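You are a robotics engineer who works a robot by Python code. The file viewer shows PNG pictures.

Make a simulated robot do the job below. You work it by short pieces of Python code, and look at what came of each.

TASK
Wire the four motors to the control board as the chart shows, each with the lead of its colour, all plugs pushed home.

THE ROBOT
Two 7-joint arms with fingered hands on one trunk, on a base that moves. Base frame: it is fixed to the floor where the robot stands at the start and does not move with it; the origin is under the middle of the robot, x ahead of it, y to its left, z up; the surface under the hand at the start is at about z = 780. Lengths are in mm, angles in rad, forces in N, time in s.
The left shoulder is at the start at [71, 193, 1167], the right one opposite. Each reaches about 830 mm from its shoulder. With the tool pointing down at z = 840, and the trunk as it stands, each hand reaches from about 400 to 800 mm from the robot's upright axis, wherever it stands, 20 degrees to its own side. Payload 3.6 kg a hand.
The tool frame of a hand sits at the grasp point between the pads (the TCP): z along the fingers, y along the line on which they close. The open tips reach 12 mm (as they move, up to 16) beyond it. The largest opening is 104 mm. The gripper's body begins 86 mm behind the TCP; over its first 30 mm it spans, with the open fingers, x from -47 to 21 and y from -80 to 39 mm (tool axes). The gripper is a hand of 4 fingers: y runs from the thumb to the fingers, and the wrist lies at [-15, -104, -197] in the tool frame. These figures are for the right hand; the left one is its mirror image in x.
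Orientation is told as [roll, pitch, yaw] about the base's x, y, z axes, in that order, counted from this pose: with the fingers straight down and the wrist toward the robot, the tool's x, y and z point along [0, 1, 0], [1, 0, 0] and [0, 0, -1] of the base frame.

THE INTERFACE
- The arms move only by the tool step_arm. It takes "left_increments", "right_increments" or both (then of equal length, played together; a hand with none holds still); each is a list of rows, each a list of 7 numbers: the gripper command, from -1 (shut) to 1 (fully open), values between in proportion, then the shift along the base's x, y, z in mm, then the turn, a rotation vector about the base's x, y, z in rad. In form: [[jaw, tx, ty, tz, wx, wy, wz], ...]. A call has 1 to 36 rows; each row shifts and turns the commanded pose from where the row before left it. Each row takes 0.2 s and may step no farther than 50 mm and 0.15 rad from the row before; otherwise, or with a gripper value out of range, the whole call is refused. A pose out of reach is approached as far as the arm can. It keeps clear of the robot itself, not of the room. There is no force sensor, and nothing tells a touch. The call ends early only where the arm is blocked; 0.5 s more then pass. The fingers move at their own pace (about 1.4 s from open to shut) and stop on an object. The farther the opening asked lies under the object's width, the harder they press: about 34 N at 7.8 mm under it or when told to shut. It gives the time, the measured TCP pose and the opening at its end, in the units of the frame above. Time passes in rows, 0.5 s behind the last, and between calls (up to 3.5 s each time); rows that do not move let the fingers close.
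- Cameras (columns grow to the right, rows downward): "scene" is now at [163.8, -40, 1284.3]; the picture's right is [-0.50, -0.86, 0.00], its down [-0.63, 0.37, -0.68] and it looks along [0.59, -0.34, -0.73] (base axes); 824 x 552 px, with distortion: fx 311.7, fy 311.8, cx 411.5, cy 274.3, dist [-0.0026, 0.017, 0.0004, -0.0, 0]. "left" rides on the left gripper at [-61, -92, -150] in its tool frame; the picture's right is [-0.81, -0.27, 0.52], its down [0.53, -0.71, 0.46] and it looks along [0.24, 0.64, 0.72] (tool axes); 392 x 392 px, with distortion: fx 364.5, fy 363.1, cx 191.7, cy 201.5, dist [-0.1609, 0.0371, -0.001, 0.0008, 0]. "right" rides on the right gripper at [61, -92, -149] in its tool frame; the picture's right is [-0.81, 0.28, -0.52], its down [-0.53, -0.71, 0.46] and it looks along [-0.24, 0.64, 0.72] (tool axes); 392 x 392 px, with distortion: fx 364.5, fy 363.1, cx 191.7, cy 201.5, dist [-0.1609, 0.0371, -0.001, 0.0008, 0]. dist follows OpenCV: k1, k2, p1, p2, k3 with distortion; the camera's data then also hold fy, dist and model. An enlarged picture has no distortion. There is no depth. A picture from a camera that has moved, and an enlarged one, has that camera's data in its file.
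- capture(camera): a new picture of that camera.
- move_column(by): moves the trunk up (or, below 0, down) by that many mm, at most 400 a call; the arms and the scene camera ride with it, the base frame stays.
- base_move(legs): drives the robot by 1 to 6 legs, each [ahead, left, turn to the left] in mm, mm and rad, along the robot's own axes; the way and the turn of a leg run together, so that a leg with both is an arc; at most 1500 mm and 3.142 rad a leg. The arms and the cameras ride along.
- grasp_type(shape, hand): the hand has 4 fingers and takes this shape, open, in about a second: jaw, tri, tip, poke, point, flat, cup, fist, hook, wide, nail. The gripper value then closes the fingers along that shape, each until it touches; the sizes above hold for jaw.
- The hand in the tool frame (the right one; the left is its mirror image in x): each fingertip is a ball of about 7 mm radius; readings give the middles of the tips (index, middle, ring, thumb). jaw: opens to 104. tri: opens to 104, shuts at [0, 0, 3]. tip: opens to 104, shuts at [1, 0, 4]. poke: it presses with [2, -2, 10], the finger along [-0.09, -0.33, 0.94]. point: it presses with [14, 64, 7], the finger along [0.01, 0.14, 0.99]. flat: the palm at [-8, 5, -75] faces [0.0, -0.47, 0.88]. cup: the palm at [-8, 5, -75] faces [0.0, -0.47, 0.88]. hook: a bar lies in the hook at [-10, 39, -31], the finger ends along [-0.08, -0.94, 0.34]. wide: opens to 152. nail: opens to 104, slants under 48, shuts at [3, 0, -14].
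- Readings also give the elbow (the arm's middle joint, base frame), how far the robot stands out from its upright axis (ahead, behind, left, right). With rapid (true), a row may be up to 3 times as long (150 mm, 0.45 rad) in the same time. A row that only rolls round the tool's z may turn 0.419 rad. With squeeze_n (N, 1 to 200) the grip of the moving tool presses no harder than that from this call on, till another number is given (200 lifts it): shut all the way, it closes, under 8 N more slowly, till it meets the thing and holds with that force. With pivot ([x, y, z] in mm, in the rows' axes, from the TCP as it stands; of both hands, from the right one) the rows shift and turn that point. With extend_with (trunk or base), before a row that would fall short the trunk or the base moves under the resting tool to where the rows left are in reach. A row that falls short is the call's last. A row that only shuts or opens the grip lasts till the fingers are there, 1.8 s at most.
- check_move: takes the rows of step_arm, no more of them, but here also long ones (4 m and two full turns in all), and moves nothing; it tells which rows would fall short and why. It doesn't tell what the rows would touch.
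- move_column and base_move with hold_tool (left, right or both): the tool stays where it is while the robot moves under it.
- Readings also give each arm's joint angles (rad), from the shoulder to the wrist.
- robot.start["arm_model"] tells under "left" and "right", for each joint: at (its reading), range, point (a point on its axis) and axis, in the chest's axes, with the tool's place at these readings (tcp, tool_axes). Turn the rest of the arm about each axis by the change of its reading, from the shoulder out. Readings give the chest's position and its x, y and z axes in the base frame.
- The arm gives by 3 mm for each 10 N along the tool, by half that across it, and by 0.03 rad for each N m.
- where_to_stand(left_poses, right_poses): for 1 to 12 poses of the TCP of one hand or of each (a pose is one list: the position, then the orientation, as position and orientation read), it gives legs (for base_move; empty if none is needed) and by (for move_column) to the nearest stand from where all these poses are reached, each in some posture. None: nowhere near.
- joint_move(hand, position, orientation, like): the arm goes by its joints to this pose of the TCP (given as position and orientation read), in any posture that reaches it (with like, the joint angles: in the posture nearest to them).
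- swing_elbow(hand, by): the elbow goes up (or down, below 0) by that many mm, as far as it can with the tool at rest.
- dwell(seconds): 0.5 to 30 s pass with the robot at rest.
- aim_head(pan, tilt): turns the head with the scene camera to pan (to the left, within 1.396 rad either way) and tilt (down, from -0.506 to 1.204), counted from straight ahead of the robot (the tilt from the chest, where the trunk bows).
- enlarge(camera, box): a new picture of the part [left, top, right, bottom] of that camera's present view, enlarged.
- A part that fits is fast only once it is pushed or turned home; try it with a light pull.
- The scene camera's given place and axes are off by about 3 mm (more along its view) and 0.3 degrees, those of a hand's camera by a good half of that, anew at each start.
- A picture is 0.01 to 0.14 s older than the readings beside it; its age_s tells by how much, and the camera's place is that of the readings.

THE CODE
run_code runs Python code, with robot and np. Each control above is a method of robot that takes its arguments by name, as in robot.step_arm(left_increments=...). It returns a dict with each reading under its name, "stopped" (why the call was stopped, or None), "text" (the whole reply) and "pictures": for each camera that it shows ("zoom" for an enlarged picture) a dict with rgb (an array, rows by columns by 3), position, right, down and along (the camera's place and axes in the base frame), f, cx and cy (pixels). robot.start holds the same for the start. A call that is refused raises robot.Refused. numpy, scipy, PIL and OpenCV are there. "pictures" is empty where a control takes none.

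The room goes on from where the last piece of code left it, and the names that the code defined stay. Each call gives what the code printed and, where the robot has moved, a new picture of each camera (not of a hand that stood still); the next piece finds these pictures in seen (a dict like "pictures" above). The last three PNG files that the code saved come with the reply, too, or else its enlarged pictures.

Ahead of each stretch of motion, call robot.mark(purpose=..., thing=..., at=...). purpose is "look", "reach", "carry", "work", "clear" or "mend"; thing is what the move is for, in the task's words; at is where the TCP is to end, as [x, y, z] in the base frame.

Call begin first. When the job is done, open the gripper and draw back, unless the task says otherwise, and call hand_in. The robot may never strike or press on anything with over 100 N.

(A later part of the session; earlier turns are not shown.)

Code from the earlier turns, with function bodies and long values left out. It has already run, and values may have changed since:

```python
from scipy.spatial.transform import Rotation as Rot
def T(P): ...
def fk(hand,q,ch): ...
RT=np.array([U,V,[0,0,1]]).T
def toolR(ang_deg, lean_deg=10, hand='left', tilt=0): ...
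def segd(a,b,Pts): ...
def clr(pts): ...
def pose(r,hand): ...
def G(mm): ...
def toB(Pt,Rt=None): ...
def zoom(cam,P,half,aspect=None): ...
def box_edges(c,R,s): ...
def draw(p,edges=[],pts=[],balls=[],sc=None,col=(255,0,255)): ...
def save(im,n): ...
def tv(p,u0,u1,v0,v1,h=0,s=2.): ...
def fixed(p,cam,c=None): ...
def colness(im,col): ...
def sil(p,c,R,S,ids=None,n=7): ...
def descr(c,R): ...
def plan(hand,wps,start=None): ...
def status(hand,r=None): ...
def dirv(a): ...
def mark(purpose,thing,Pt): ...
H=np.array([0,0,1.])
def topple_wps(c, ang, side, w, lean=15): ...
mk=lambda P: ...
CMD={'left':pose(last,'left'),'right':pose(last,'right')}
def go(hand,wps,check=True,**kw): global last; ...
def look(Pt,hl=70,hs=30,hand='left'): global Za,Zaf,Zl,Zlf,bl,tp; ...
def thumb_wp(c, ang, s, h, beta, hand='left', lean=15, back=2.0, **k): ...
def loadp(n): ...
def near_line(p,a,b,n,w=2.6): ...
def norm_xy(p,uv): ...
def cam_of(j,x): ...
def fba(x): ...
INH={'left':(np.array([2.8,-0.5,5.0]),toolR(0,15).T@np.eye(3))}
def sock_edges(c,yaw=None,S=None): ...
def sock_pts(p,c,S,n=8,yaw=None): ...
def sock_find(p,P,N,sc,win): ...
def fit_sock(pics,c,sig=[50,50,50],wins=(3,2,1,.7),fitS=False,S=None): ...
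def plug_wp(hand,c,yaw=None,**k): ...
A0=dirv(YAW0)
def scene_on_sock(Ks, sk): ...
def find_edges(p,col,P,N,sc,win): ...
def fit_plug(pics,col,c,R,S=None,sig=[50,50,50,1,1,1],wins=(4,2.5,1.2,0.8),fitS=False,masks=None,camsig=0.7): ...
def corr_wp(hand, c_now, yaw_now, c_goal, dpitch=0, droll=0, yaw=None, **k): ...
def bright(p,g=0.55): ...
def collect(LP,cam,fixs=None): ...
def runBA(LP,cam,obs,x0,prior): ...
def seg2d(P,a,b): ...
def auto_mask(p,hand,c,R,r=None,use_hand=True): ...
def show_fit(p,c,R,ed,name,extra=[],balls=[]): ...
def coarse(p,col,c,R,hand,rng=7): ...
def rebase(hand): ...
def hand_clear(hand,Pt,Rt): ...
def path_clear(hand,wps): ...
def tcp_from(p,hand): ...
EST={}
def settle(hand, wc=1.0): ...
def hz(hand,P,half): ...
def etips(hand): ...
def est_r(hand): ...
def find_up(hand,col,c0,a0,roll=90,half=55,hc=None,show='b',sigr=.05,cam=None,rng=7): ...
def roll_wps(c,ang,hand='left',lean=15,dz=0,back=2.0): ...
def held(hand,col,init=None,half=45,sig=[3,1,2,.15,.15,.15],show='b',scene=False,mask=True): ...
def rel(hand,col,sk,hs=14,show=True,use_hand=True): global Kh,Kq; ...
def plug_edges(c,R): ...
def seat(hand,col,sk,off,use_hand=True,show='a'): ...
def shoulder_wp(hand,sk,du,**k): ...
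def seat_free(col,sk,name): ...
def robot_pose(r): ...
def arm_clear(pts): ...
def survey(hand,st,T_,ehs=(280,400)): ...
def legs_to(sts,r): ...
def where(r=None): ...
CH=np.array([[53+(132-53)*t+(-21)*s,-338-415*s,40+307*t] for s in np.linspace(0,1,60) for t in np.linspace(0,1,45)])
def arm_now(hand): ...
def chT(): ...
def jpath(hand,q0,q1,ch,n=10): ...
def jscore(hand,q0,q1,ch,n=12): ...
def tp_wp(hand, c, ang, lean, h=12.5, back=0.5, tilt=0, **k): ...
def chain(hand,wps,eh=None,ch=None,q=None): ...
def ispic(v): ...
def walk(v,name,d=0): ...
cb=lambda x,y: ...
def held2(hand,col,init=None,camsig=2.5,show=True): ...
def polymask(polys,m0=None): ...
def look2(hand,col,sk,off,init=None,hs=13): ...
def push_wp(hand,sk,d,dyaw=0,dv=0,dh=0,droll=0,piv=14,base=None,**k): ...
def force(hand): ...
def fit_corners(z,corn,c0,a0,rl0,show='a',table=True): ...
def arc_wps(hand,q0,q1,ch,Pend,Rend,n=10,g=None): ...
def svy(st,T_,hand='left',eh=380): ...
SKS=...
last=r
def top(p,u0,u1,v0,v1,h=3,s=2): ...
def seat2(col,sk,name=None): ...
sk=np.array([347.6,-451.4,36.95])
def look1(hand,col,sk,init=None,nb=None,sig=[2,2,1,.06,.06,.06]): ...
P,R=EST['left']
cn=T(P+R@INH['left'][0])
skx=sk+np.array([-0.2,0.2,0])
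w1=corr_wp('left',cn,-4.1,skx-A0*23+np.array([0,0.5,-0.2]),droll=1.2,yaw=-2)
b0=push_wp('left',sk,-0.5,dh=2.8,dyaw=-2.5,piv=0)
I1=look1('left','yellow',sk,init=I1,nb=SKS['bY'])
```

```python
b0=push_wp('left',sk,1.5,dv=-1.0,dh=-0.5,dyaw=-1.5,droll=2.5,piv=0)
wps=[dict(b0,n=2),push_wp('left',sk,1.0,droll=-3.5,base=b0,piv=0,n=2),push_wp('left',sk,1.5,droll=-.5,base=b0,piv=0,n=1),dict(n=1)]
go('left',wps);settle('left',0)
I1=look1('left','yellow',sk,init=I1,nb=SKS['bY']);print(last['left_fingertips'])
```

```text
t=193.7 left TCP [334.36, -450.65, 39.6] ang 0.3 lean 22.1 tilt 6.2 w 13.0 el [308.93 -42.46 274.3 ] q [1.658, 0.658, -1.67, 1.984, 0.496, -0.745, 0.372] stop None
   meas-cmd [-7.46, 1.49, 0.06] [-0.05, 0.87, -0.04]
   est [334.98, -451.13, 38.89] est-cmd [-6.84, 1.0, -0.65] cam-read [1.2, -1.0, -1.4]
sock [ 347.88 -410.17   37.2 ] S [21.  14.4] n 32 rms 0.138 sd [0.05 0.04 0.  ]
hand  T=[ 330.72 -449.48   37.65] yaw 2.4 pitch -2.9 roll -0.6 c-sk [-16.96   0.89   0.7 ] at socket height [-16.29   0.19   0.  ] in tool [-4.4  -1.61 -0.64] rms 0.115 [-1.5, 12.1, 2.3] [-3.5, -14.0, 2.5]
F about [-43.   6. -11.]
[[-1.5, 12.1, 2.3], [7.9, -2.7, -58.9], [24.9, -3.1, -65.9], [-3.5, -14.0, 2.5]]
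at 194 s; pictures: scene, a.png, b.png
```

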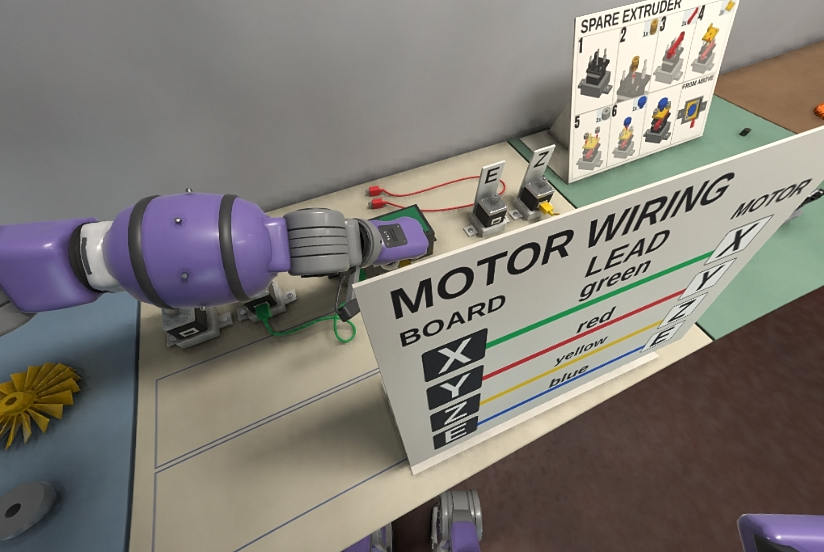

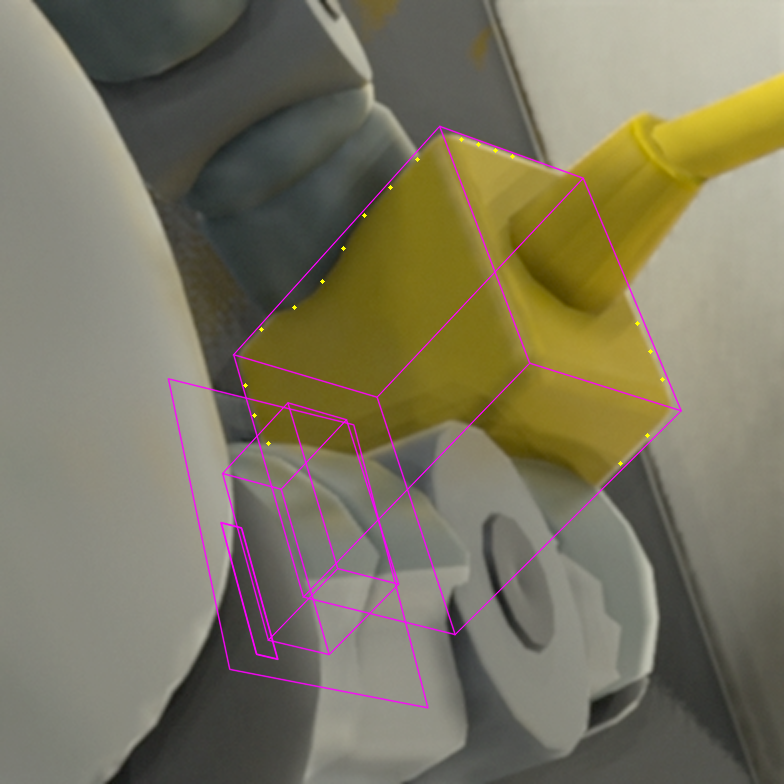

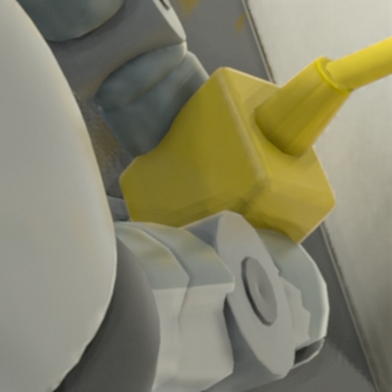

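```python
b0=push_wp('left',sk,0,dv=0.8,dh=-0.7,piv=0)
wps=[dict(b0,g=G(3),n=1),dict(n=1),push_wp('left',sk,3,dyaw=-1.5,base=b0,piv=0,n=2),dict(n=1)]
go('left',wps,squeeze_n=33);settle('left',0)
I1=look1('left','yellow',sk,init=I1,nb=SKS['bY']);print(last['left_fingertips'])
```

```text
t=194.8 left TCP [337.64, -451.48, 38.3] ang -1.2 lean 22.1 tilt 6.2 w 11.6 el [309.16 -45.25 281.6 ] q [1.676, 0.665, -1.684, 1.97, 0.525, -0.709, 0.335] stop None
   meas-cmd [-7.18, -0.27, -0.54] [0.03, 0.86, -0.03]
   est [337.98, -451.35, 38.58] est-cmd [-6.84, -0.14, -0.26] cam-read [0.7, 0.3, 0.6]
sock [ 347.92 -411.69   37.2 ] S [21.  14.4] n 32 rms 0.133 sd [0.05 0.04 0.  ]
hand  T=[ 334.61 -449.92   37.59] yaw -2.2 pitch -3.5 roll 0.2 c-sk [-13.11   1.96   0.64] at socket height [-12.5    1.31   0.  ] in tool [-3.52 -1.3  -0.53] rms 0.104 [-1.5, 12.1, 2.3] [-1.3, -13.1, 2.8]
F about [-43.  -2.  -9.]
[[-1.5, 12.1, 2.3], [7.9, -2.7, -58.9], [24.9, -3.1, -65.9], [-1.3, -13.1, 2.8]]
at 195 s; pictures: scene, left, a.png, b.png
```

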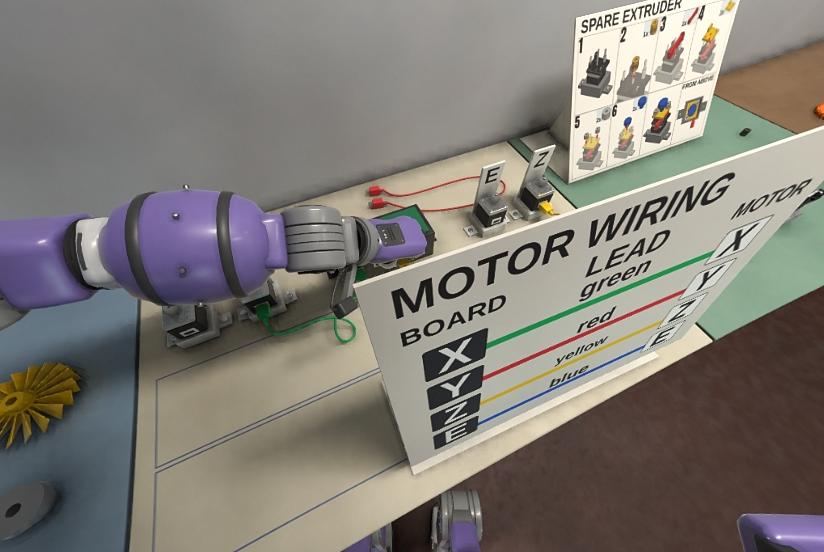

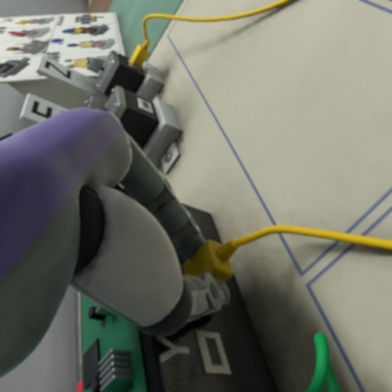

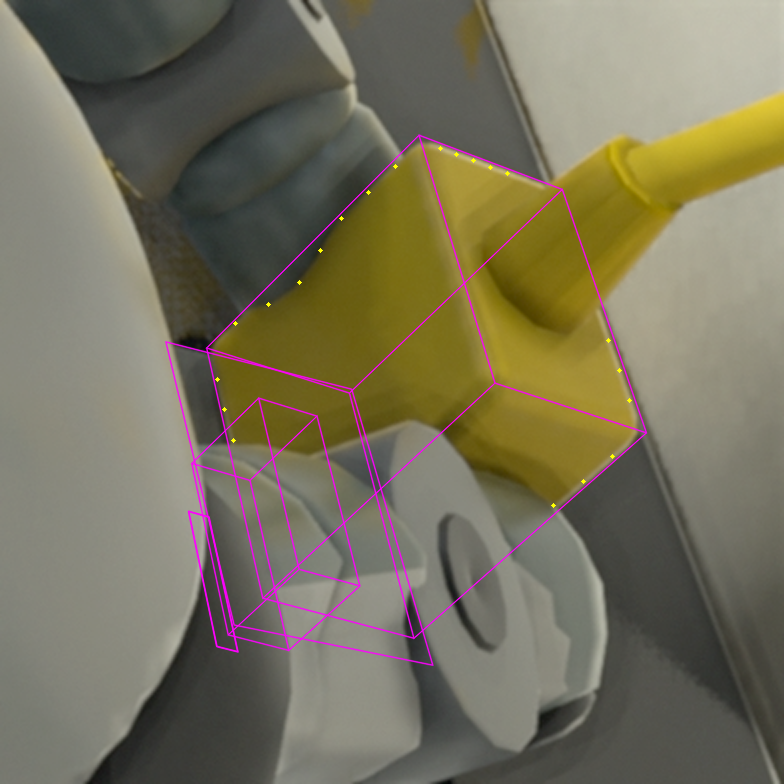

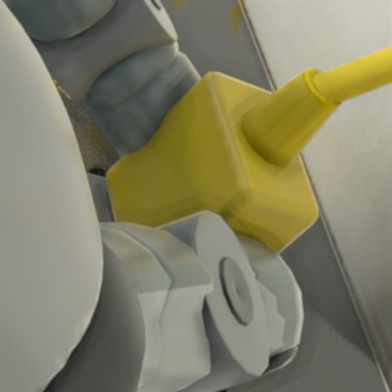

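```python
Kb0=hz('left',toB(sk-A0*8),45);Ky0=hz('left',toB(SKS['bY']),33)
go('left',[push_wp('left',sk,2.5,dh=-.5,dyaw=0.5,piv=0,n=2),dict(n=1)]);settle('left',0)
I1=look1('left','yellow',sk,init=I1,nb=SKS['bY']);print(last['left_fingertips'])
Kb1=hz('left',toB(sk-A0*8),45);save(np.hstack([bright(Kb0,.5),bright(Kb1,.5)]).repeat(2,0).repeat(2,1)[100:700],'c')
```

```text
t=195.9 left TCP [340.68, -450.63, 38.3] ang -0.8 lean 22.1 tilt 6.1 w 12.2 el [311.66 -42.64 281.1 ] q [1.676, 0.661, -1.681, 1.967, 0.529, -0.714, 0.337] stop None
   meas-cmd [-6.64, 0.63, -0.04] [0.08, 0.86, -0.07]
   est [340.51, -451.57, 38.71] est-cmd [-6.81, -0.31, 0.38] cam-read [-0.3, -1.9, 0.8]
sock [ 347.59 -410.84   37.2 ] S [21.  14.4] n 32 rms 0.159 sd [0.05 0.04 0.  ]
hand  T=[ 335.26 -450.32   37.45] yaw 0.8 pitch -1.3 roll -1.2 c-sk [-12.13   0.71   0.5 ] at socket height [-11.66   0.2    0.  ] in tool [-5.35 -1.07 -0.95] rms 0.122 [-1.5, 12.1, 2.3] [-3.5, -13.6, 2.5]
F about [-42.  -3.  -6.]
[[-1.5, 12.1, 2.3], [7.9, -2.7, -58.9], [24.9, -3.1, -65.9], [-3.5, -13.6, 2.5]]
at 196 s; pictures: scene, a.png, b.png, c.png
```

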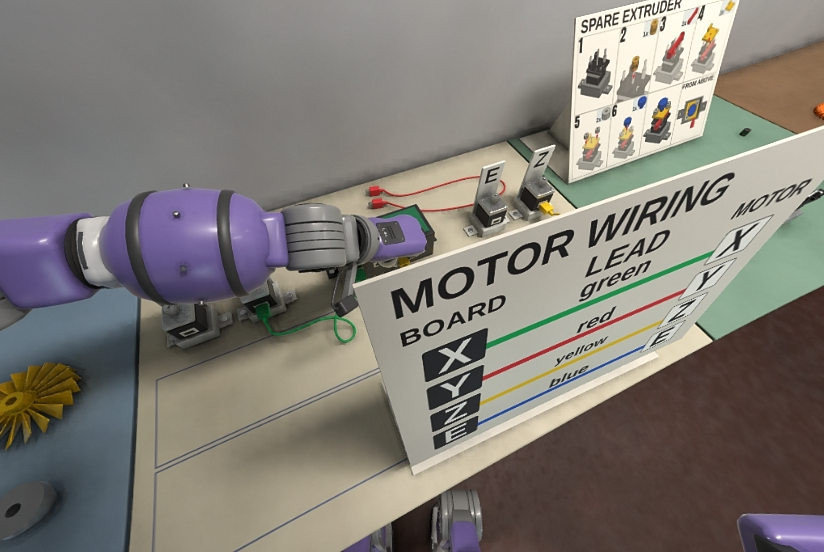

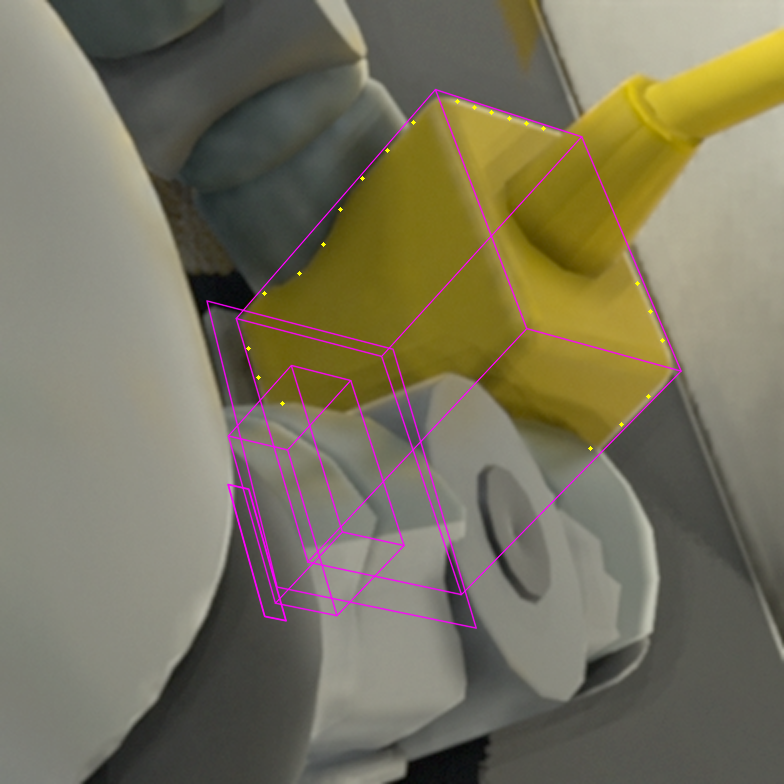

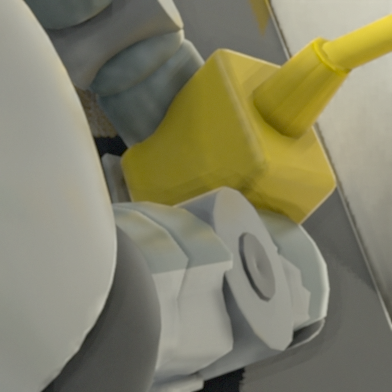

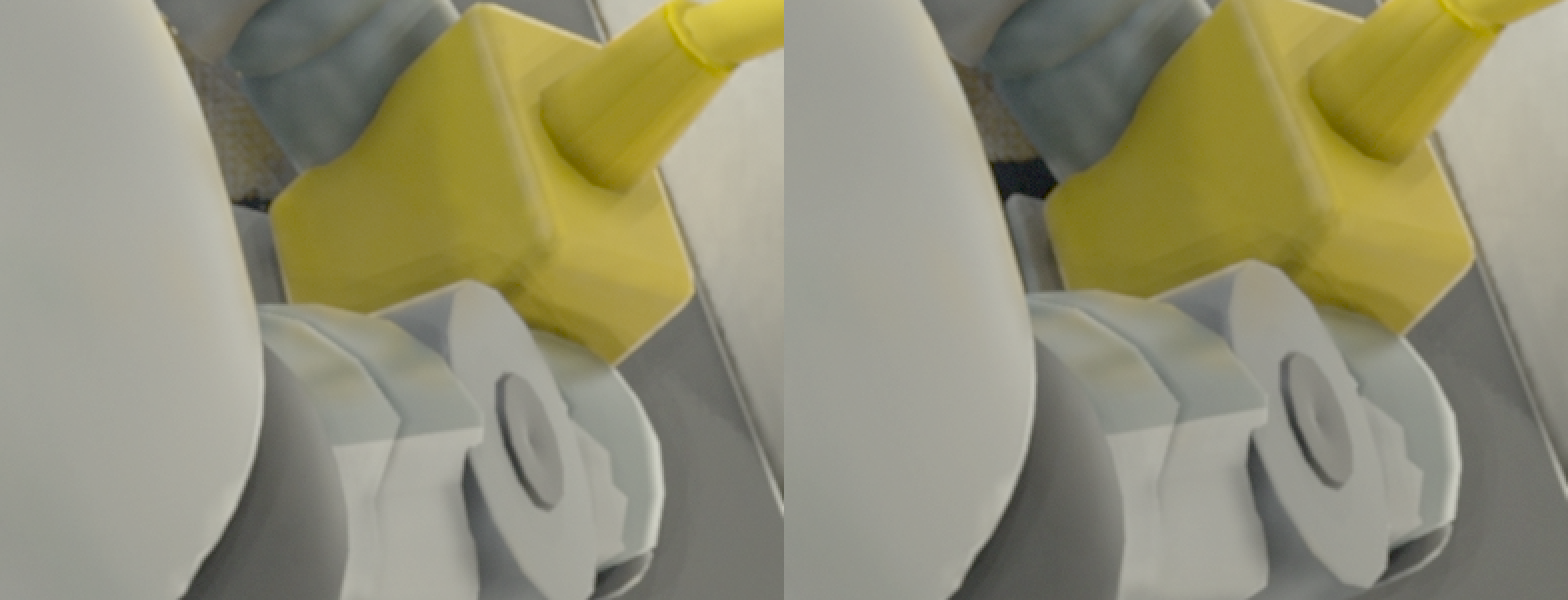

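```python
go('left',[push_wp('left',sk,-12.5,dyaw=3,dh=0.5,piv=0,n=4),dict(n=1)]);settle('left',0)
I1=look1('left','yellow',sk,init=(I1[0]+[3,0,1.2],I1[1]),nb=SKS['bY']);print(last['left_fingertips'])
```

```text
t=197.2 left TCP [338.88, -450.68, 37.4] ang 2.7 lean 22.8 tilt 6.4 w 11.6 el [308.4  -44.51 267.1 ] q [1.628, 0.654, -1.644, 2.002, 0.442, -0.799, 0.414] stop None
   meas-cmd [4.07, 0.48, -1.44] [-0.19, 0.18, 0.33]
   est [337.38, -450.56, 37.5] est-cmd [2.57, 0.6, -1.34] cam-read [-3.0, 0.2, 0.2]
sock [ 347.04 -410.39   37.2 ] S [21.  14.4] n 32 rms 0.187 sd [0.05 0.04 0.  ]
hand  T=[ 335.36 -450.07   36.81] yaw 0.7 pitch -1.0 roll -0.2 c-sk [-11.49   0.52  -0.14] at socket height [-11.64   0.66   0.  ] in tool [-2.11 -0.57 -0.21] rms 0.112 [-1.5, 12.1, 2.3] [0.0, -12.0, 2.4]
F about [14.  5. -2.]
[[-1.5, 12.1, 2.3], [7.9, -2.7, -58.9], [24.9, -3.1, -65.9], [0.0, -12.0, 2.4]]
at 197 s; pictures: scene, left, a.png, b.png
```

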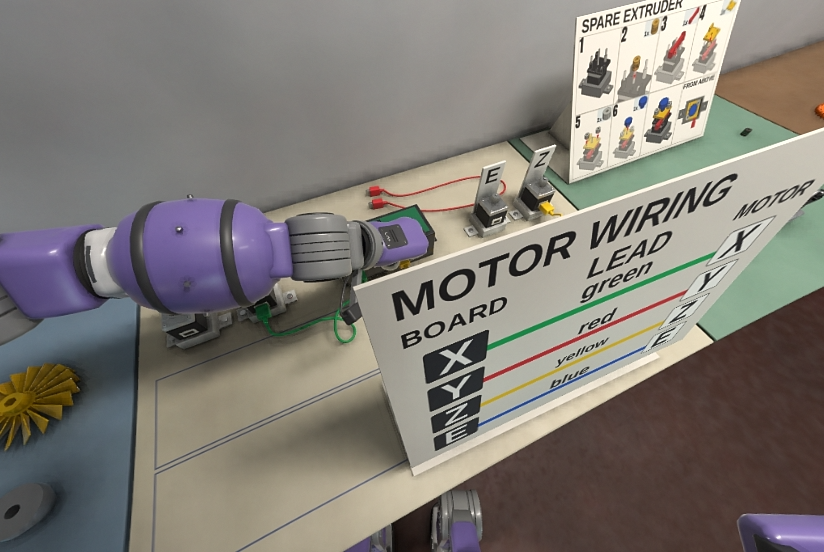

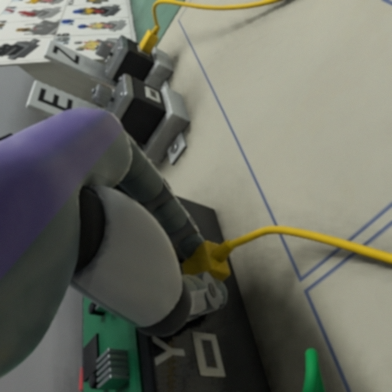

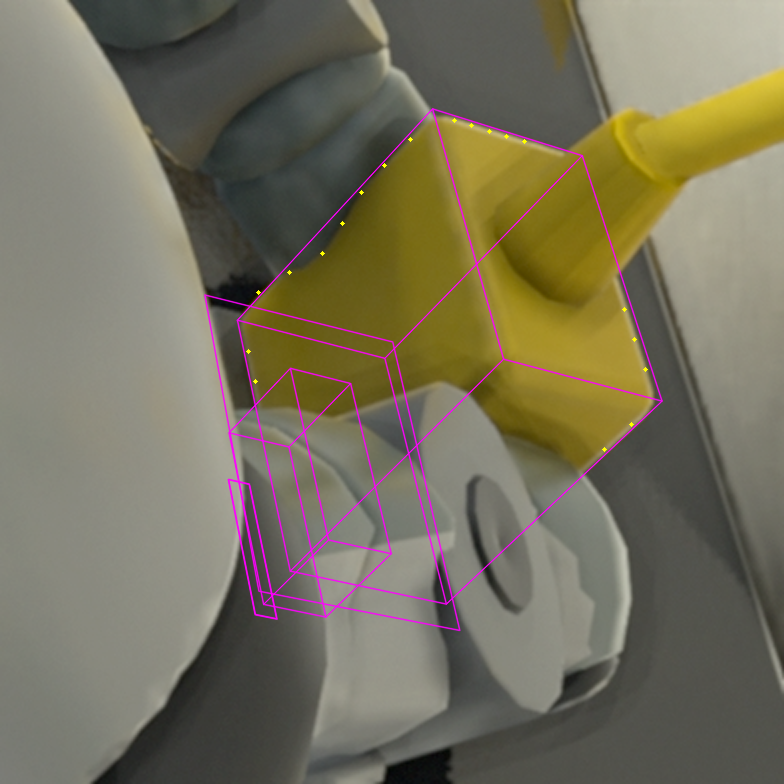

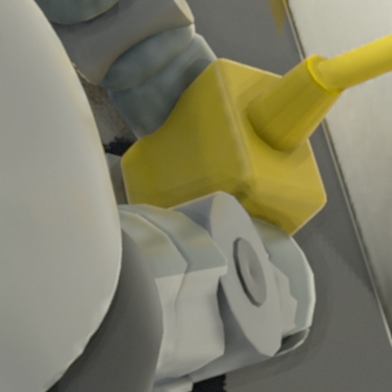

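```python
BOX={'wall':([597,-900,0],[700,100,900]),'board':([348,-521,0],[425,-339,68]),'sinks':([365,-505,68],[410,-355,80])}
for nm,v_ in dict(Y=-97.4,X=-206,E=-656,Z=-765).items():
    BOX['plate'+nm]=([388,v_-23,0],[397,v_+23,142]);BOX['motor'+nm]=([347,v_-22,0],[392,v_+22,68]);BOX['gear'+nm]=([360,v_-8,68],[378,v_+8,88]);BOX['base'+nm]=([343,v_-27,0],[397,v_+27,21])
HS=[('bulb',(0,-45,-75),26),('palm1',(12,12,-102),33),('palm2',(12,-20,-107),35),('palm3',(12,-47,-112),34),('flange',(15,-68,-150),44),('wrist',(15,-104,-197),58),('cam',(-61,-92,-158),28),('brk',(-35,-85,-160),15),
 ('ix1',(0,20,-15),9),('ix2',(0,29,-40),11),('ix3',(0,30,-70),13),('c1',(10,22,-40),11),('c2',(26,22,-45),11),('c3',(10,0,-45),10),('c4',(26,0,-50),10),('th1',(0,-25,-12),11),('th2',(0,-33,-40),13)]
def room(hand,Pt,Rt,n=2):
    m=np.array([1 if hand=='left' else -1,1,1]);o=[]
    for k,v,r_ in HS:
        c=Pt+Rt@(np.array(v)*m)
        for b,(lo_,hi_) in BOX.items(): o.append((float(np.linalg.norm(c-np.clip(c,lo_,hi_))-r_),k,b))
        o.append((float(np.linalg.norm(CH-c,axis=1).min()-r_),k,'chart'))
    o.sort();return [(round(a),b,c) for a,b,c in o[:n]]
def path_room(hand,wps):
    P,R=CMD[hand];out=[]
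    for i,w in enumerate(plan(hand,wps,CMD[hand])):
        P=P+np.array(w[1:4]);R=Rot.from_rotvec(w[4:]).as_matrix()@R;out.append(room(hand,T(P),RT.T@R,1)[0]+(i,))
    print('rows',len(out),'least room',sorted(out)[:3]);return min(out)[0]
bN,aN=np.array([490.6,-87.2,0]),97.;bF=np.array([529.8,-80.8,0])
for ln in (-20,-10,0,10):
    print(ln,[room('left',w['p'],w['R'],1) for w in [tp_wp('left',bN,97,ln,tilt=tl) for tl in (0,10,18)]],room('left',tp_wp('left',bF,97,ln)['p'],toolR(97,ln,'left'),1))
for w in (tp_wp('left',[272,-135,0],115,0),roll_wps(np.array([275,-165,0.]),92,'left')[1],roll_wps(np.array([275,-165,0.]),92,'left')[-1]): print(room('left',w['p'],w['R']))
chain('left',[tp_wp('left',bN,97,-10,h=150,tilt=12),tp_wp('left',bN,97,-10,tilt=12),tp_wp('left',[390,-150,0],105,-10,h=150,tilt=6),tp_wp('left',[315,-140,0],112,-10,h=130),tp_wp('left',[272,-135,0],115,-10),roll_wps(np.array([275,-165,0.]),92,'left')[-1]],eh=330)
z=fixed(zoom('scene',toB([392,-97,120]),25),'scene');save(draw(dict(z,rgb=bright(z,.8)),box_edges(toB([392.5,-97.4,71]),RT,[9,46,142])),'a')
```

```text
-20 [[(5, 'flange', 'plateY')], [(23, 'flange', 'plateY')], [(39, 'palm1', 'wall')]] [(27, 'wrist', 'plateY')]
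-10 [[(-10, 'flange', 'plateY')], [(16, 'flange', 'plateY')], [(35, 'palm1', 'wall')]] [(17, 'wrist', 'plateY')]
0 [[(-10, 'flange', 'plateY')], [(18, 'flange', 'plateY')], [(31, 'palm1', 'wall')]] [(18, 'wrist', 'plateY')]
10 [[(-7, 'flange', 'plateY')], [(21, 'flange', 'plateY')], [(29, 'palm1', 'wall')]] [(19, 'wrist', 'plateY')]
[(38, 'ix2', 'motorY'), (38, 'ix3', 'motorY')]
[(-10, 'ix3', 'motorX'), (-2, 'palm1', 'gearX')]
[(37, 'ix3', 'motorX'), (41, 'ix2', 'motorX')]
[491. -87. 153.] e 0.0 [ 1.19  1.33 -0.63  1.85  1.15 -1.32  1.01] el [204. 139. 330.] wr [423. -46. 362.] arm 256 cam 345
[491. -87.  16.] e 0.0 [ 1.49  1.31 -1.39  1.71  1.02 -0.86  1.19] el [218. 128. 330.] wr [423. -46. 225.] arm 256 wrist 368
[ 390. -150.  153.] e 0.0 [ 1.1   1.36 -0.65  2.38  0.88 -1.52  1.63] el [195. 146. 330.] wr [ 297. -124.  355.] arm 256 wrist 210
[ 315. -140.  133.] e 57.4 [ 1.23  1.36 -0.91  2.51  0.8  -1.67  1.88] el [201. 142. 330.] wr [ 256. -143.  332.] arm 232 cam 151
[ 272. -135.   16.] e 20.6 [ 1.79  1.2  -2.26  2.51  0.15 -1.57  2.54] el [242. 106. 330.] wr [ 169. -140.  195.] arm 212 cam 146
[ 266. -168.    6.] e 0.0 [ 1.91  0.82 -2.32  2.47  0.44 -1.78  2.22] el [307.   7. 330.] wr [ 163. -208.  200.] arm 146 wrist 86
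at 197 s; pictures: a.png
```

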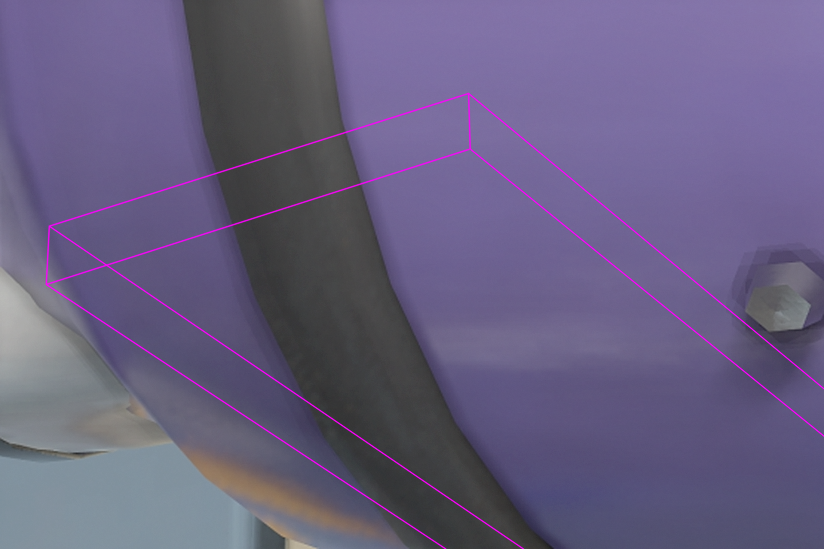

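```python
mark('clear','yellow lead plug in board Z',[325,-440,150])
wps=[dict(d=A0*2.5,g=G(24),n=1),dict(n=2),dict(d=[-9,0,24],n=1),dict(p=[318,-440,110],R=toolR(10,15,'left',3))]
path_room('left',wps)
go('left',wps);settle('left')
z=hz('left',toB(sk-A0*10),45);save(bright(z,.6),'a')
r=robot.move_column(by=50);last=r
for h_ in ('left','right'): CMD[h_]=pose(last,h_)
where();status('left');arm_now('left');print(r['chest axes'],r['stopped']);settle('left')
```

```text
rows 7 least room [(4, 'th1', 'board', 0), (4, 'th1', 'board', 1), (4, 'th1', 'board', 2)]
t=199.0 left TCP [317.75, -440.28, 110.1] ang 9.3 lean 14.7 tilt -2.9 w 28.2 el [325.93 -68.55 323.  ] q [1.831, 0.595, -1.571, 2.086, 0.831, -1.138, 0.504] stop None
   meas-cmd [-0.25, -0.28, 0.1] [-0.18, 0.25, 0.04]
   est [318.06, -439.96, 110.12] est-cmd [0.06, 0.04, 0.12] cam-read [0.7, 0.7, 0.2]
stand [-116.02 -260.11] -21.470941305727244 chest [ -78.6 -278.3  447. ]
t=200.2 left TCP [318.85, -440.19, 159.0] ang 9.3 lean 14.6 tilt -2.9 w 28.2 el [286.08 -71.94 289.3 ] q [1.388, 0.52, -1.166, 2.028, 0.75, -1.344, 0.222] stop None
arm: shoulder [   9.93 -106.25  439.07] elbow [283.73 -73.76 290.17] wrist [ 268.16 -354.55  358.6 ] centreline room 137
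[[0.8212, -0.4093, -0.3975], [0.4462, 0.895, 0.0001], [0.3557, -0.1775, 0.9176]] None
   est [318.82, -440.51, 159.02] est-cmd [-0.02, -0.32, 0.02] cam-read [-0.1, -0.9, 0.0]
at 200 s; pictures: scene, right, left, a.png
```

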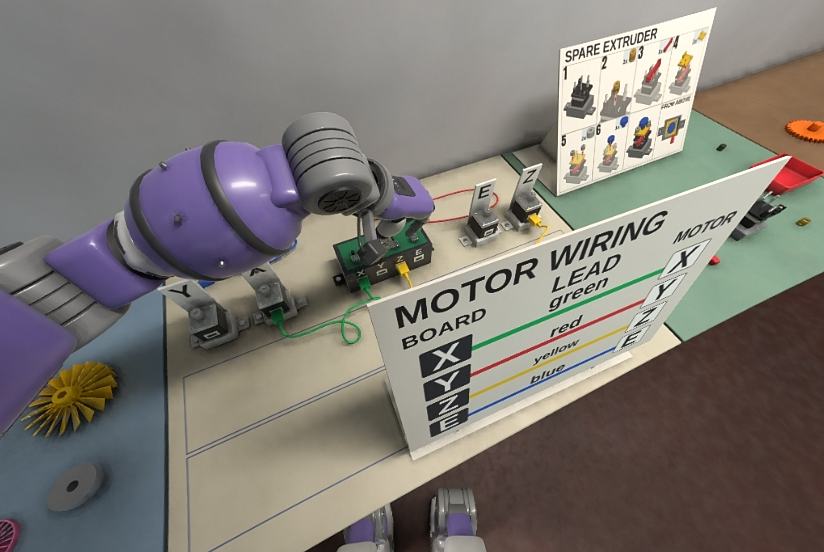

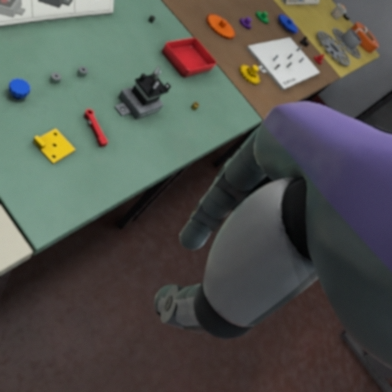

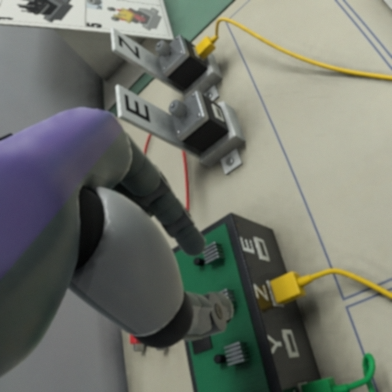

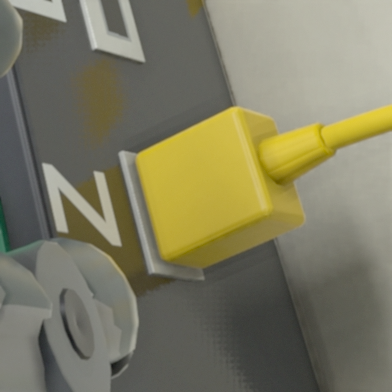

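```python
seat2('yellow',np.array([346,-451,37.2]),'a')
def arm_room(hand):
    p_,R_,pts=fk(hand,last[hand+'_joint angles'],chT());o=[]
    for nm,a,b,r_ in (('upper',pts[1],pts[3],65),('fore',pts[3],pts[5],60)):
        S_=a+(b-a)*np.linspace(0,1,15)[:,None]
        for k,(lo_,hi_) in BOX.items(): o.append((round(float(np.linalg.norm(S_-np.clip(S_,lo_,hi_),axis=1).min()-r_)),nm,k))
        o.append((round(float(segd(a,b,CH)-r_)),nm,'chart'))
    o.sort();print('arm room',o[:2],'hand',room(hand,T(pose(last,hand)[0]),RT.T@pose(last,hand)[1],1))
wh=tp_wp('left',bN+[2,-6,0],97,-12,h=70,tilt=14,g=G(24))
wps=[dict(p=[400,-300,175],R=toolR(45,3,'left',5)),dict(p=[485,-140,150],R=toolR(90,-10,'left',14)),wh]
path_room('left',wps);chain('left',wps+[tp_wp('left',bN,97,-12,tilt=14)],eh=300)
mark('reach','blue lead plug',bN+16*H)
go('left',wps);arm_room('left');settle('left')
c_,a_=find_up('left','blue',bN,97,half=45,rng=8,show='b',sigr=.005)
```

```text
sock [ 345.85 -450.92   37.2 ] S [21.  14.4] n 19 rms 0.105 sd [0.04 0.04 0.  ]
yellow T=[ 333.79 -450.8    37.2 ] yaw 1.9 pitch -0.4 roll 1.6 c-sk [-12.06   0.12   0.  ] 36 0.139
rows 16 least room [(31, 'th1', 'plateX', 8), (32, 'th1', 'plateX', 7), (35, 'th1', 'plateX', 9)]
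[ 400 -300  175] e 0.0 [ 1.23  0.84 -0.83  2.05  0.86 -1.44  0.52] el [256.  29. 300.] wr [ 342. -235.  381.] arm 236 cam 142
[ 485 -140  150] e 0.0 [ 0.95  1.   -0.43  1.76  0.94 -1.44  0.85] el [212.  89. 300.] wr [430. -91. 361.] arm 278 cam 318
[493. -93.  73.] e 0.0 [ 0.8   1.07 -0.48  1.63  0.93 -1.15  0.91] el [188. 111. 300.] wr [432. -44. 283.] arm 278 cam 363
[491. -87.  16.] e 0.0 [ 0.84  1.08 -0.7   1.52  0.94 -0.94  0.94] el [191. 108. 300.] wr [430. -38. 225.] arm 278 cam 377
t=203.8 left TCP [492.92, -93.11, 73.9] ang 99.8 lean -11.4 tilt -14.0 w 28.2 el [198.06 118.17 326.6 ] q [0.925, 1.15, -0.693, 1.628, 0.995, -1.068, 0.974] stop None
   meas-cmd [-0.43, -0.19, 0.77] [0.24, 0.07, -0.11]
arm room [(89, 'fore', 'plateY'), (104, 'fore', 'wall')] hand [(40, 'palm1', 'wall')]
   est [493.29, -92.82, 73.45] est-cmd [-0.06, 0.1, 0.32] cam-read [0.7, 0.7, -0.6]
plug left T=[491.18 -84.98   9.8 ] yaw 98.2 pitch 0.0 roll 90.0 11 0.074 [0.11 0.12]
at 204 s; pictures: scene, left, a.png, b.png
```

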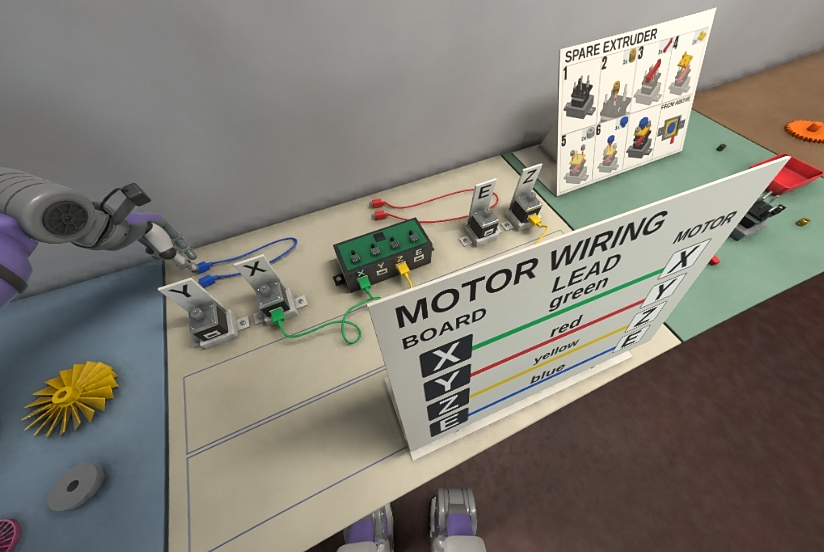

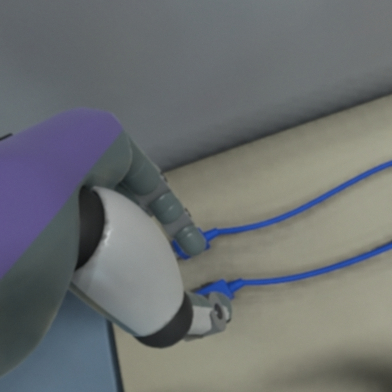

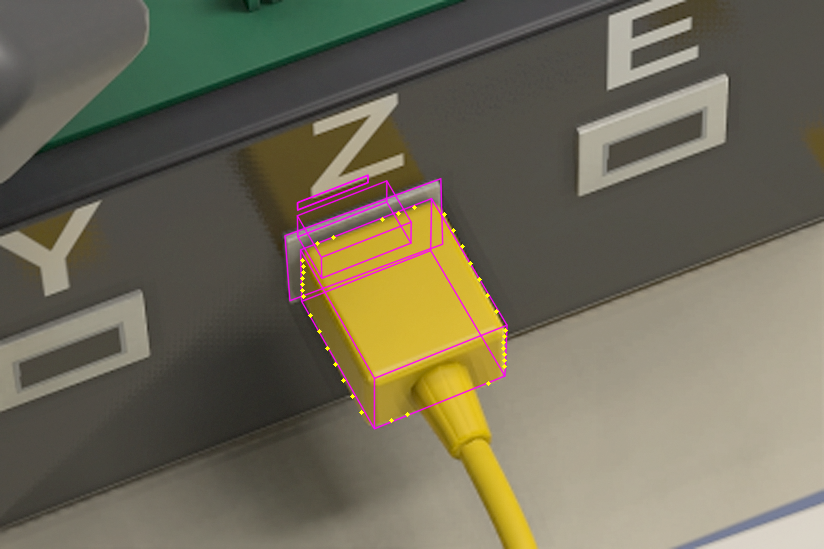

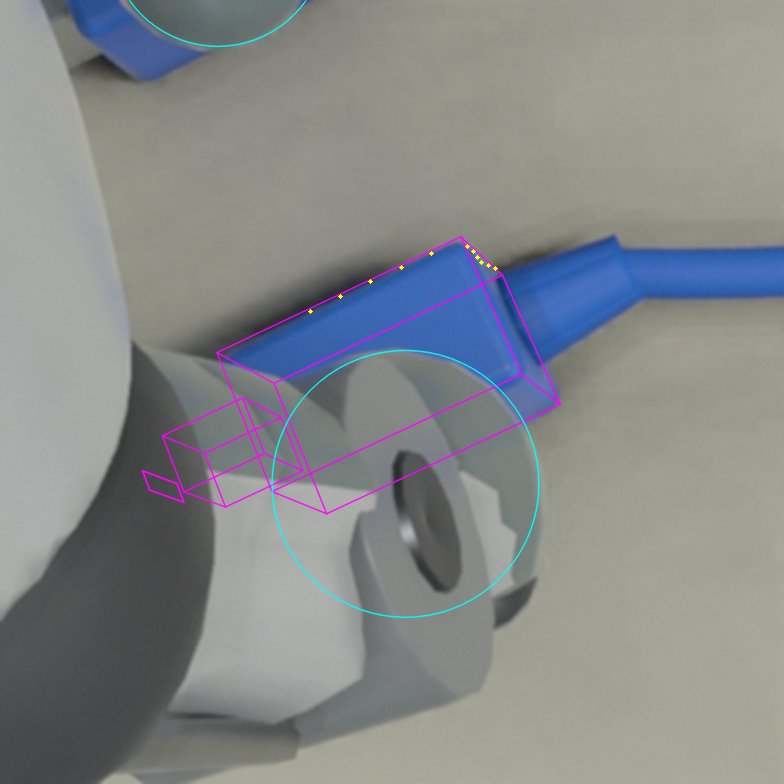

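```python
bN=np.array([491.1,-85.5,0]);w=tp_wp('left',bN,97.5,-17,h=13.2,tilt=11,back=0)
wps=[dict(g=G(20),d=[0,2,-12],n=1),dict(w,p=w['p']+[0,0,16],n=2),dict(w,n=2),dict(n=1)]
path_room('left',wps)
go('left',wps);arm_room('left');settle('left');c_,a_=find_up('left','blue',bN,97.5,half=55,rng=3,show='a',sigr=.01);print(T(etips('left'))[[0,3]])
```

```text
rows 6 least room [(24, 'flange', 'plateY', 4), (24, 'flange', 'plateY', 5), (27, 'flange', 'plateY', 3)]
t=205.3 left TCP [491.99, -85.56, 16.0] ang 101.1 lean -16.5 tilt -11.2 w 23.4 el [177.95 119.93 308.3 ] q [0.773, 1.124, -0.686, 1.546, 0.942, -0.81, 1.007] stop None
   meas-cmd [0.42, -1.1, -0.3] [0.18, 0.2, 0.21]
arm room [(33, 'fore', 'plateY'), (90, 'fore', 'gearY')] hand [(23, 'flange', 'plateY')]
   est [491.97, -85.08, 16.41] est-cmd [0.4, -0.62, 0.11] cam-read [0.4, 0.3, 0.9]
plug left T=[491.76 -85.57   9.8 ] yaw 98.7 pitch 0.2 roll 90.3 14 0.052 [0.1  0.09]
[[508.19 -84.61   9.31]
 [474.87 -88.36  17.66]]
at 205 s; pictures: scene, left, a.png
```

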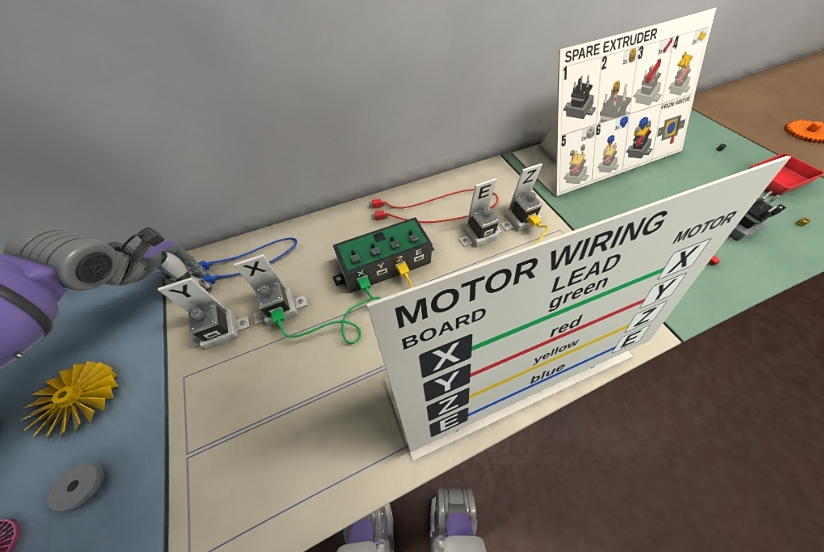

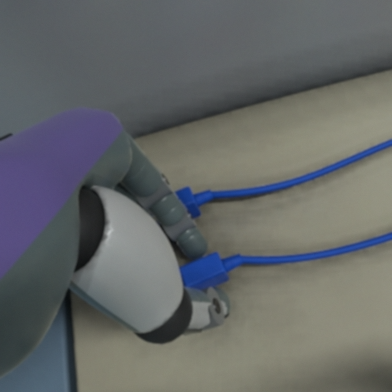

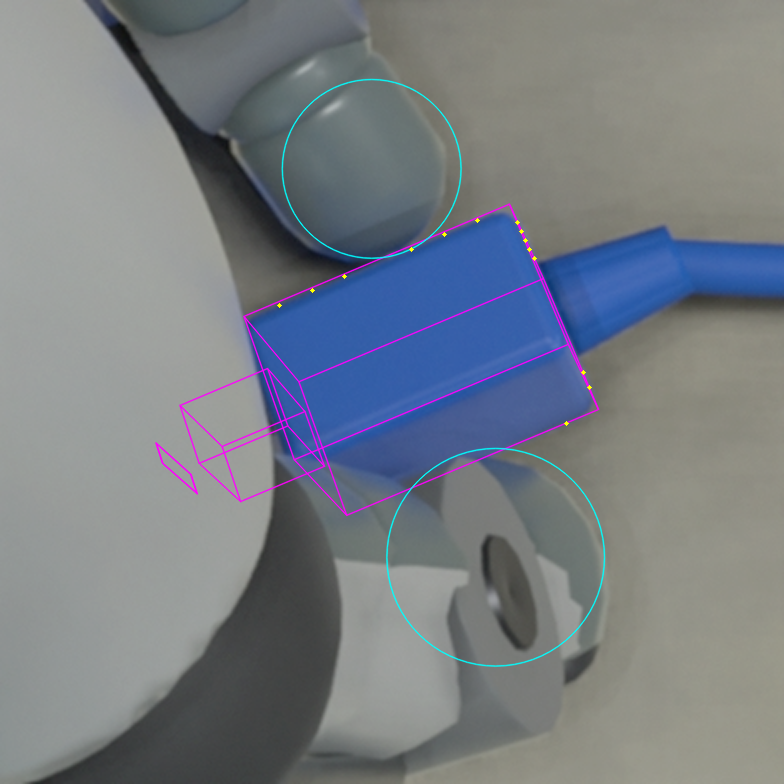

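```python
W0=np.array([248,-150,0.]);aW=108
mark('carry','blue lead plug',W0+16*H)
wps=[dict(g=G(7),d=-.8*H,n=1),dict(n=3),dict(d=[0,0,12],n=1),tp_wp('left',[478,-105,0],98,-15,h=85,tilt=13),tp_wp('left',[450,-135,0],100,-12,h=150,tilt=12),tp_wp('left',[370,-152,0],102,-12,h=152,tilt=10),tp_wp('left',[305,-152,0],105,-12,h=95,tilt=8)]
rest=[tp_wp('left',W0,aW,-14,h=25,tilt=3),tp_wp('left',W0,aW,-15,h=12.5,tilt=3)]
path_room('left',wps+rest);chain('left',wps[3:]+rest,eh=310)
print(robot.check_move(left_increments=plan('left',wps+rest,CMD['left']))['text'])
```

```text
rows 19 least room [(21, 'ix1', 'plateY', 12), (23, 'flange', 'plateY', 0), (23, 'flange', 'plateY', 1)]
[ 479. -105.   88.] e 0.0 [ 0.73  1.13 -0.45  1.75  0.94 -1.12  1.03] el [178. 124. 310.] wr [410. -48. 293.] arm 278 cam 343
[ 451. -135.  153.] e 0.0 [ 0.78  1.1  -0.36  1.98  0.88 -1.42  1.17] el [186. 119. 310.] wr [379. -91. 360.] arm 278 cam 288
[ 371. -152.  155.] e 0.0 [ 0.53  1.15 -0.24  2.33  0.76 -1.51  1.43] el [156. 139. 310.] wr [ 291. -112.  360.] arm 277 cam 207
[ 305. -152.   98.] e 0.0 [ 0.26  1.18 -0.33  2.49  0.44 -1.43  1.7 ] el [123. 156. 310.] wr [ 217. -118.  301.] arm 239 cam 164
[ 248. -150.   28.] e 0.0 [ 0.34  1.22 -0.93  2.47 -0.1  -1.38  2.11] el [124. 155. 310.] wr [ 139. -120.  221.] arm 222 cam 135
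[ 248. -150.   16.] e 0.0 [ 0.39  1.22 -1.01  2.43 -0.14 -1.34  2.17] el [127. 154. 310.] wr [ 138. -116.  207.] arm 225 cam 138
every row is in reach
left fingertips at the last pose, as now bent (base frame): [[631.0, -57.0, 791.0], [608.0, -39.0, 839.0], [601.0, -23.0, 843.0], [597.0, -64.0, 794.0]]
at 205 s; pictures: scene
```

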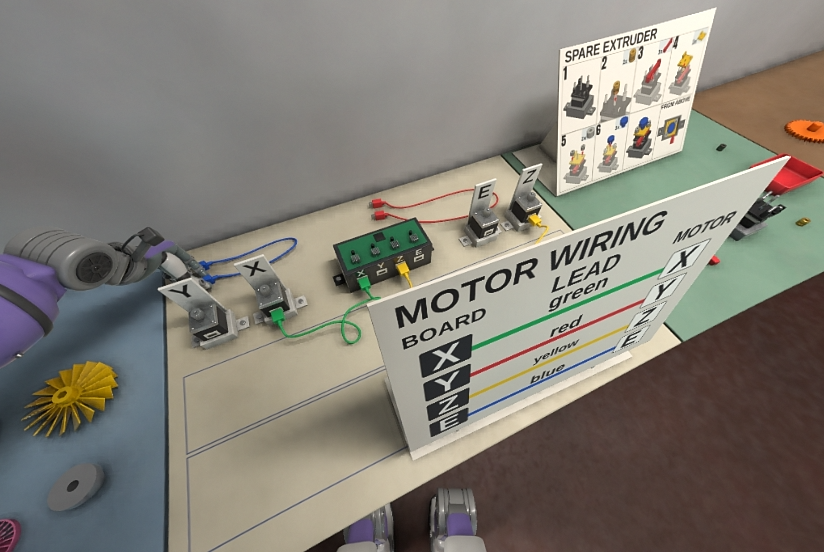

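```python
wps=[dict(g=G(7),d=-.8*H,n=1),dict(n=3),dict(d=[0,0,12],n=1),tp_wp('left',[480,-98,0],98,-15,h=90,tilt=13),tp_wp('left',[450,-122,0],102,-12,h=163,tilt=12),tp_wp('left',[365,-128,0],108,-12,h=163,tilt=10),tp_wp('left',[305,-135,0],110,-12,h=100,tilt=8)]
path_room('left',wps)
go('left',wps,squeeze_n=15);arm_room('left');settle('left')
z=fixed(robot.enlarge(camera='scene',box=[130,200,370,360])['pictures']['zoom'],'scene');save(bright(z,.8),'a')
```

```text
rows 16 least room [(18, 'ix1', 'plateY', 13), (23, 'flange', 'plateY', 0), (23, 'flange', 'plateY', 1)]
t=209.8 left TCP [305.21, -134.88, 104.0] ang 111.8 lean -11.9 tilt -8.0 w 11.8 el [155.86 166.27 375.9 ] q [0.602, 1.419, -0.763, 2.506, 0.466, -1.349, 1.993] stop None
   meas-cmd [-0.14, -0.21, 0.8] [-0.04, 0.01, 0.07]
arm room [(179, 'fore', 'plateY'), (186, 'fore', 'chart')] hand [(40, 'ix1', 'gearY')]
   est [305.28, -134.66, 103.63] est-cmd [-0.08, 0.02, 0.44] cam-read [0.1, 0.5, -0.3]
at 210 s; pictures: scene, left, a.png
```

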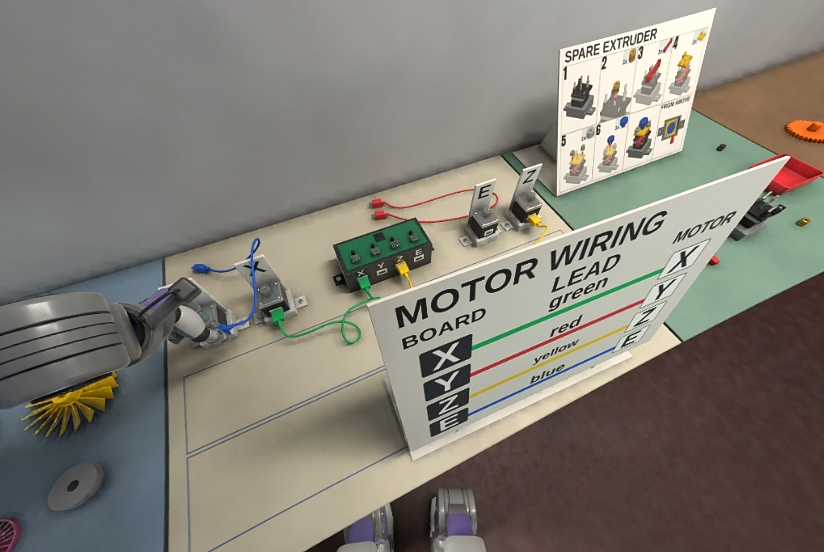

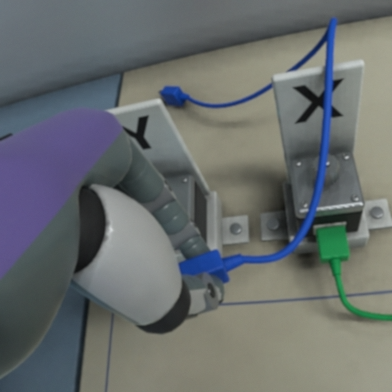

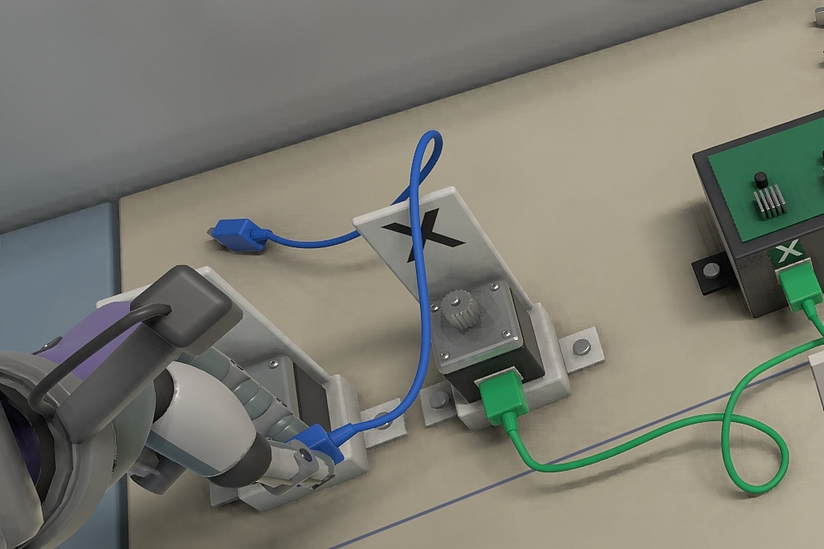

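```python
mark('mend','blue lead, off label plate X',[292,-215,75])
wps=[tp_wp('left',[322,-180,0],104,-12,h=160,tilt=8),tp_wp('left',[322,-228,0],98,-12,h=150,tilt=8),tp_wp('left',[292,-222,0],100,-12,h=75,tilt=6)]
path_room('left',wps)
go('left',wps);arm_room('left');settle('left')
z=fixed(robot.enlarge(camera='scene',box=[150,200,390,360])['pictures']['zoom'],'scene');save(bright(z,.8),'a')
```

```text
rows 7 least room [(32, 'ix1', 'motorX', 6), (37, 'ix1', 'gearX', 5), (37, 'ix2', 'plateX', 4)]
NOT MOVED: left hand would fall short: row 1 (row 1: joint 4 at its end (1 is at the shoulder); short by 10.0 mm and 0.017 rad; another posture of the arm reaches the last pose; with extend_with the robot looks for a place from which the rows are in reach)
left fingertips at the last pose, as now bent (base frame): [[664.0, -135.0, 854.0], [655.0, -114.0, 913.0], [652.0, -96.0, 917.0], [643.0, -136.0, 857.0]]
arm room [(179, 'fore', 'plateY'), (186, 'fore', 'chart')] hand [(40, 'ix1', 'gearY')]
   est [305.33, -134.65, 103.8] est-cmd [0.05, 0.0, 0.17] cam-read [0.3, 0.5, -0.2]
at 210 s; pictures: scene, a.png
```

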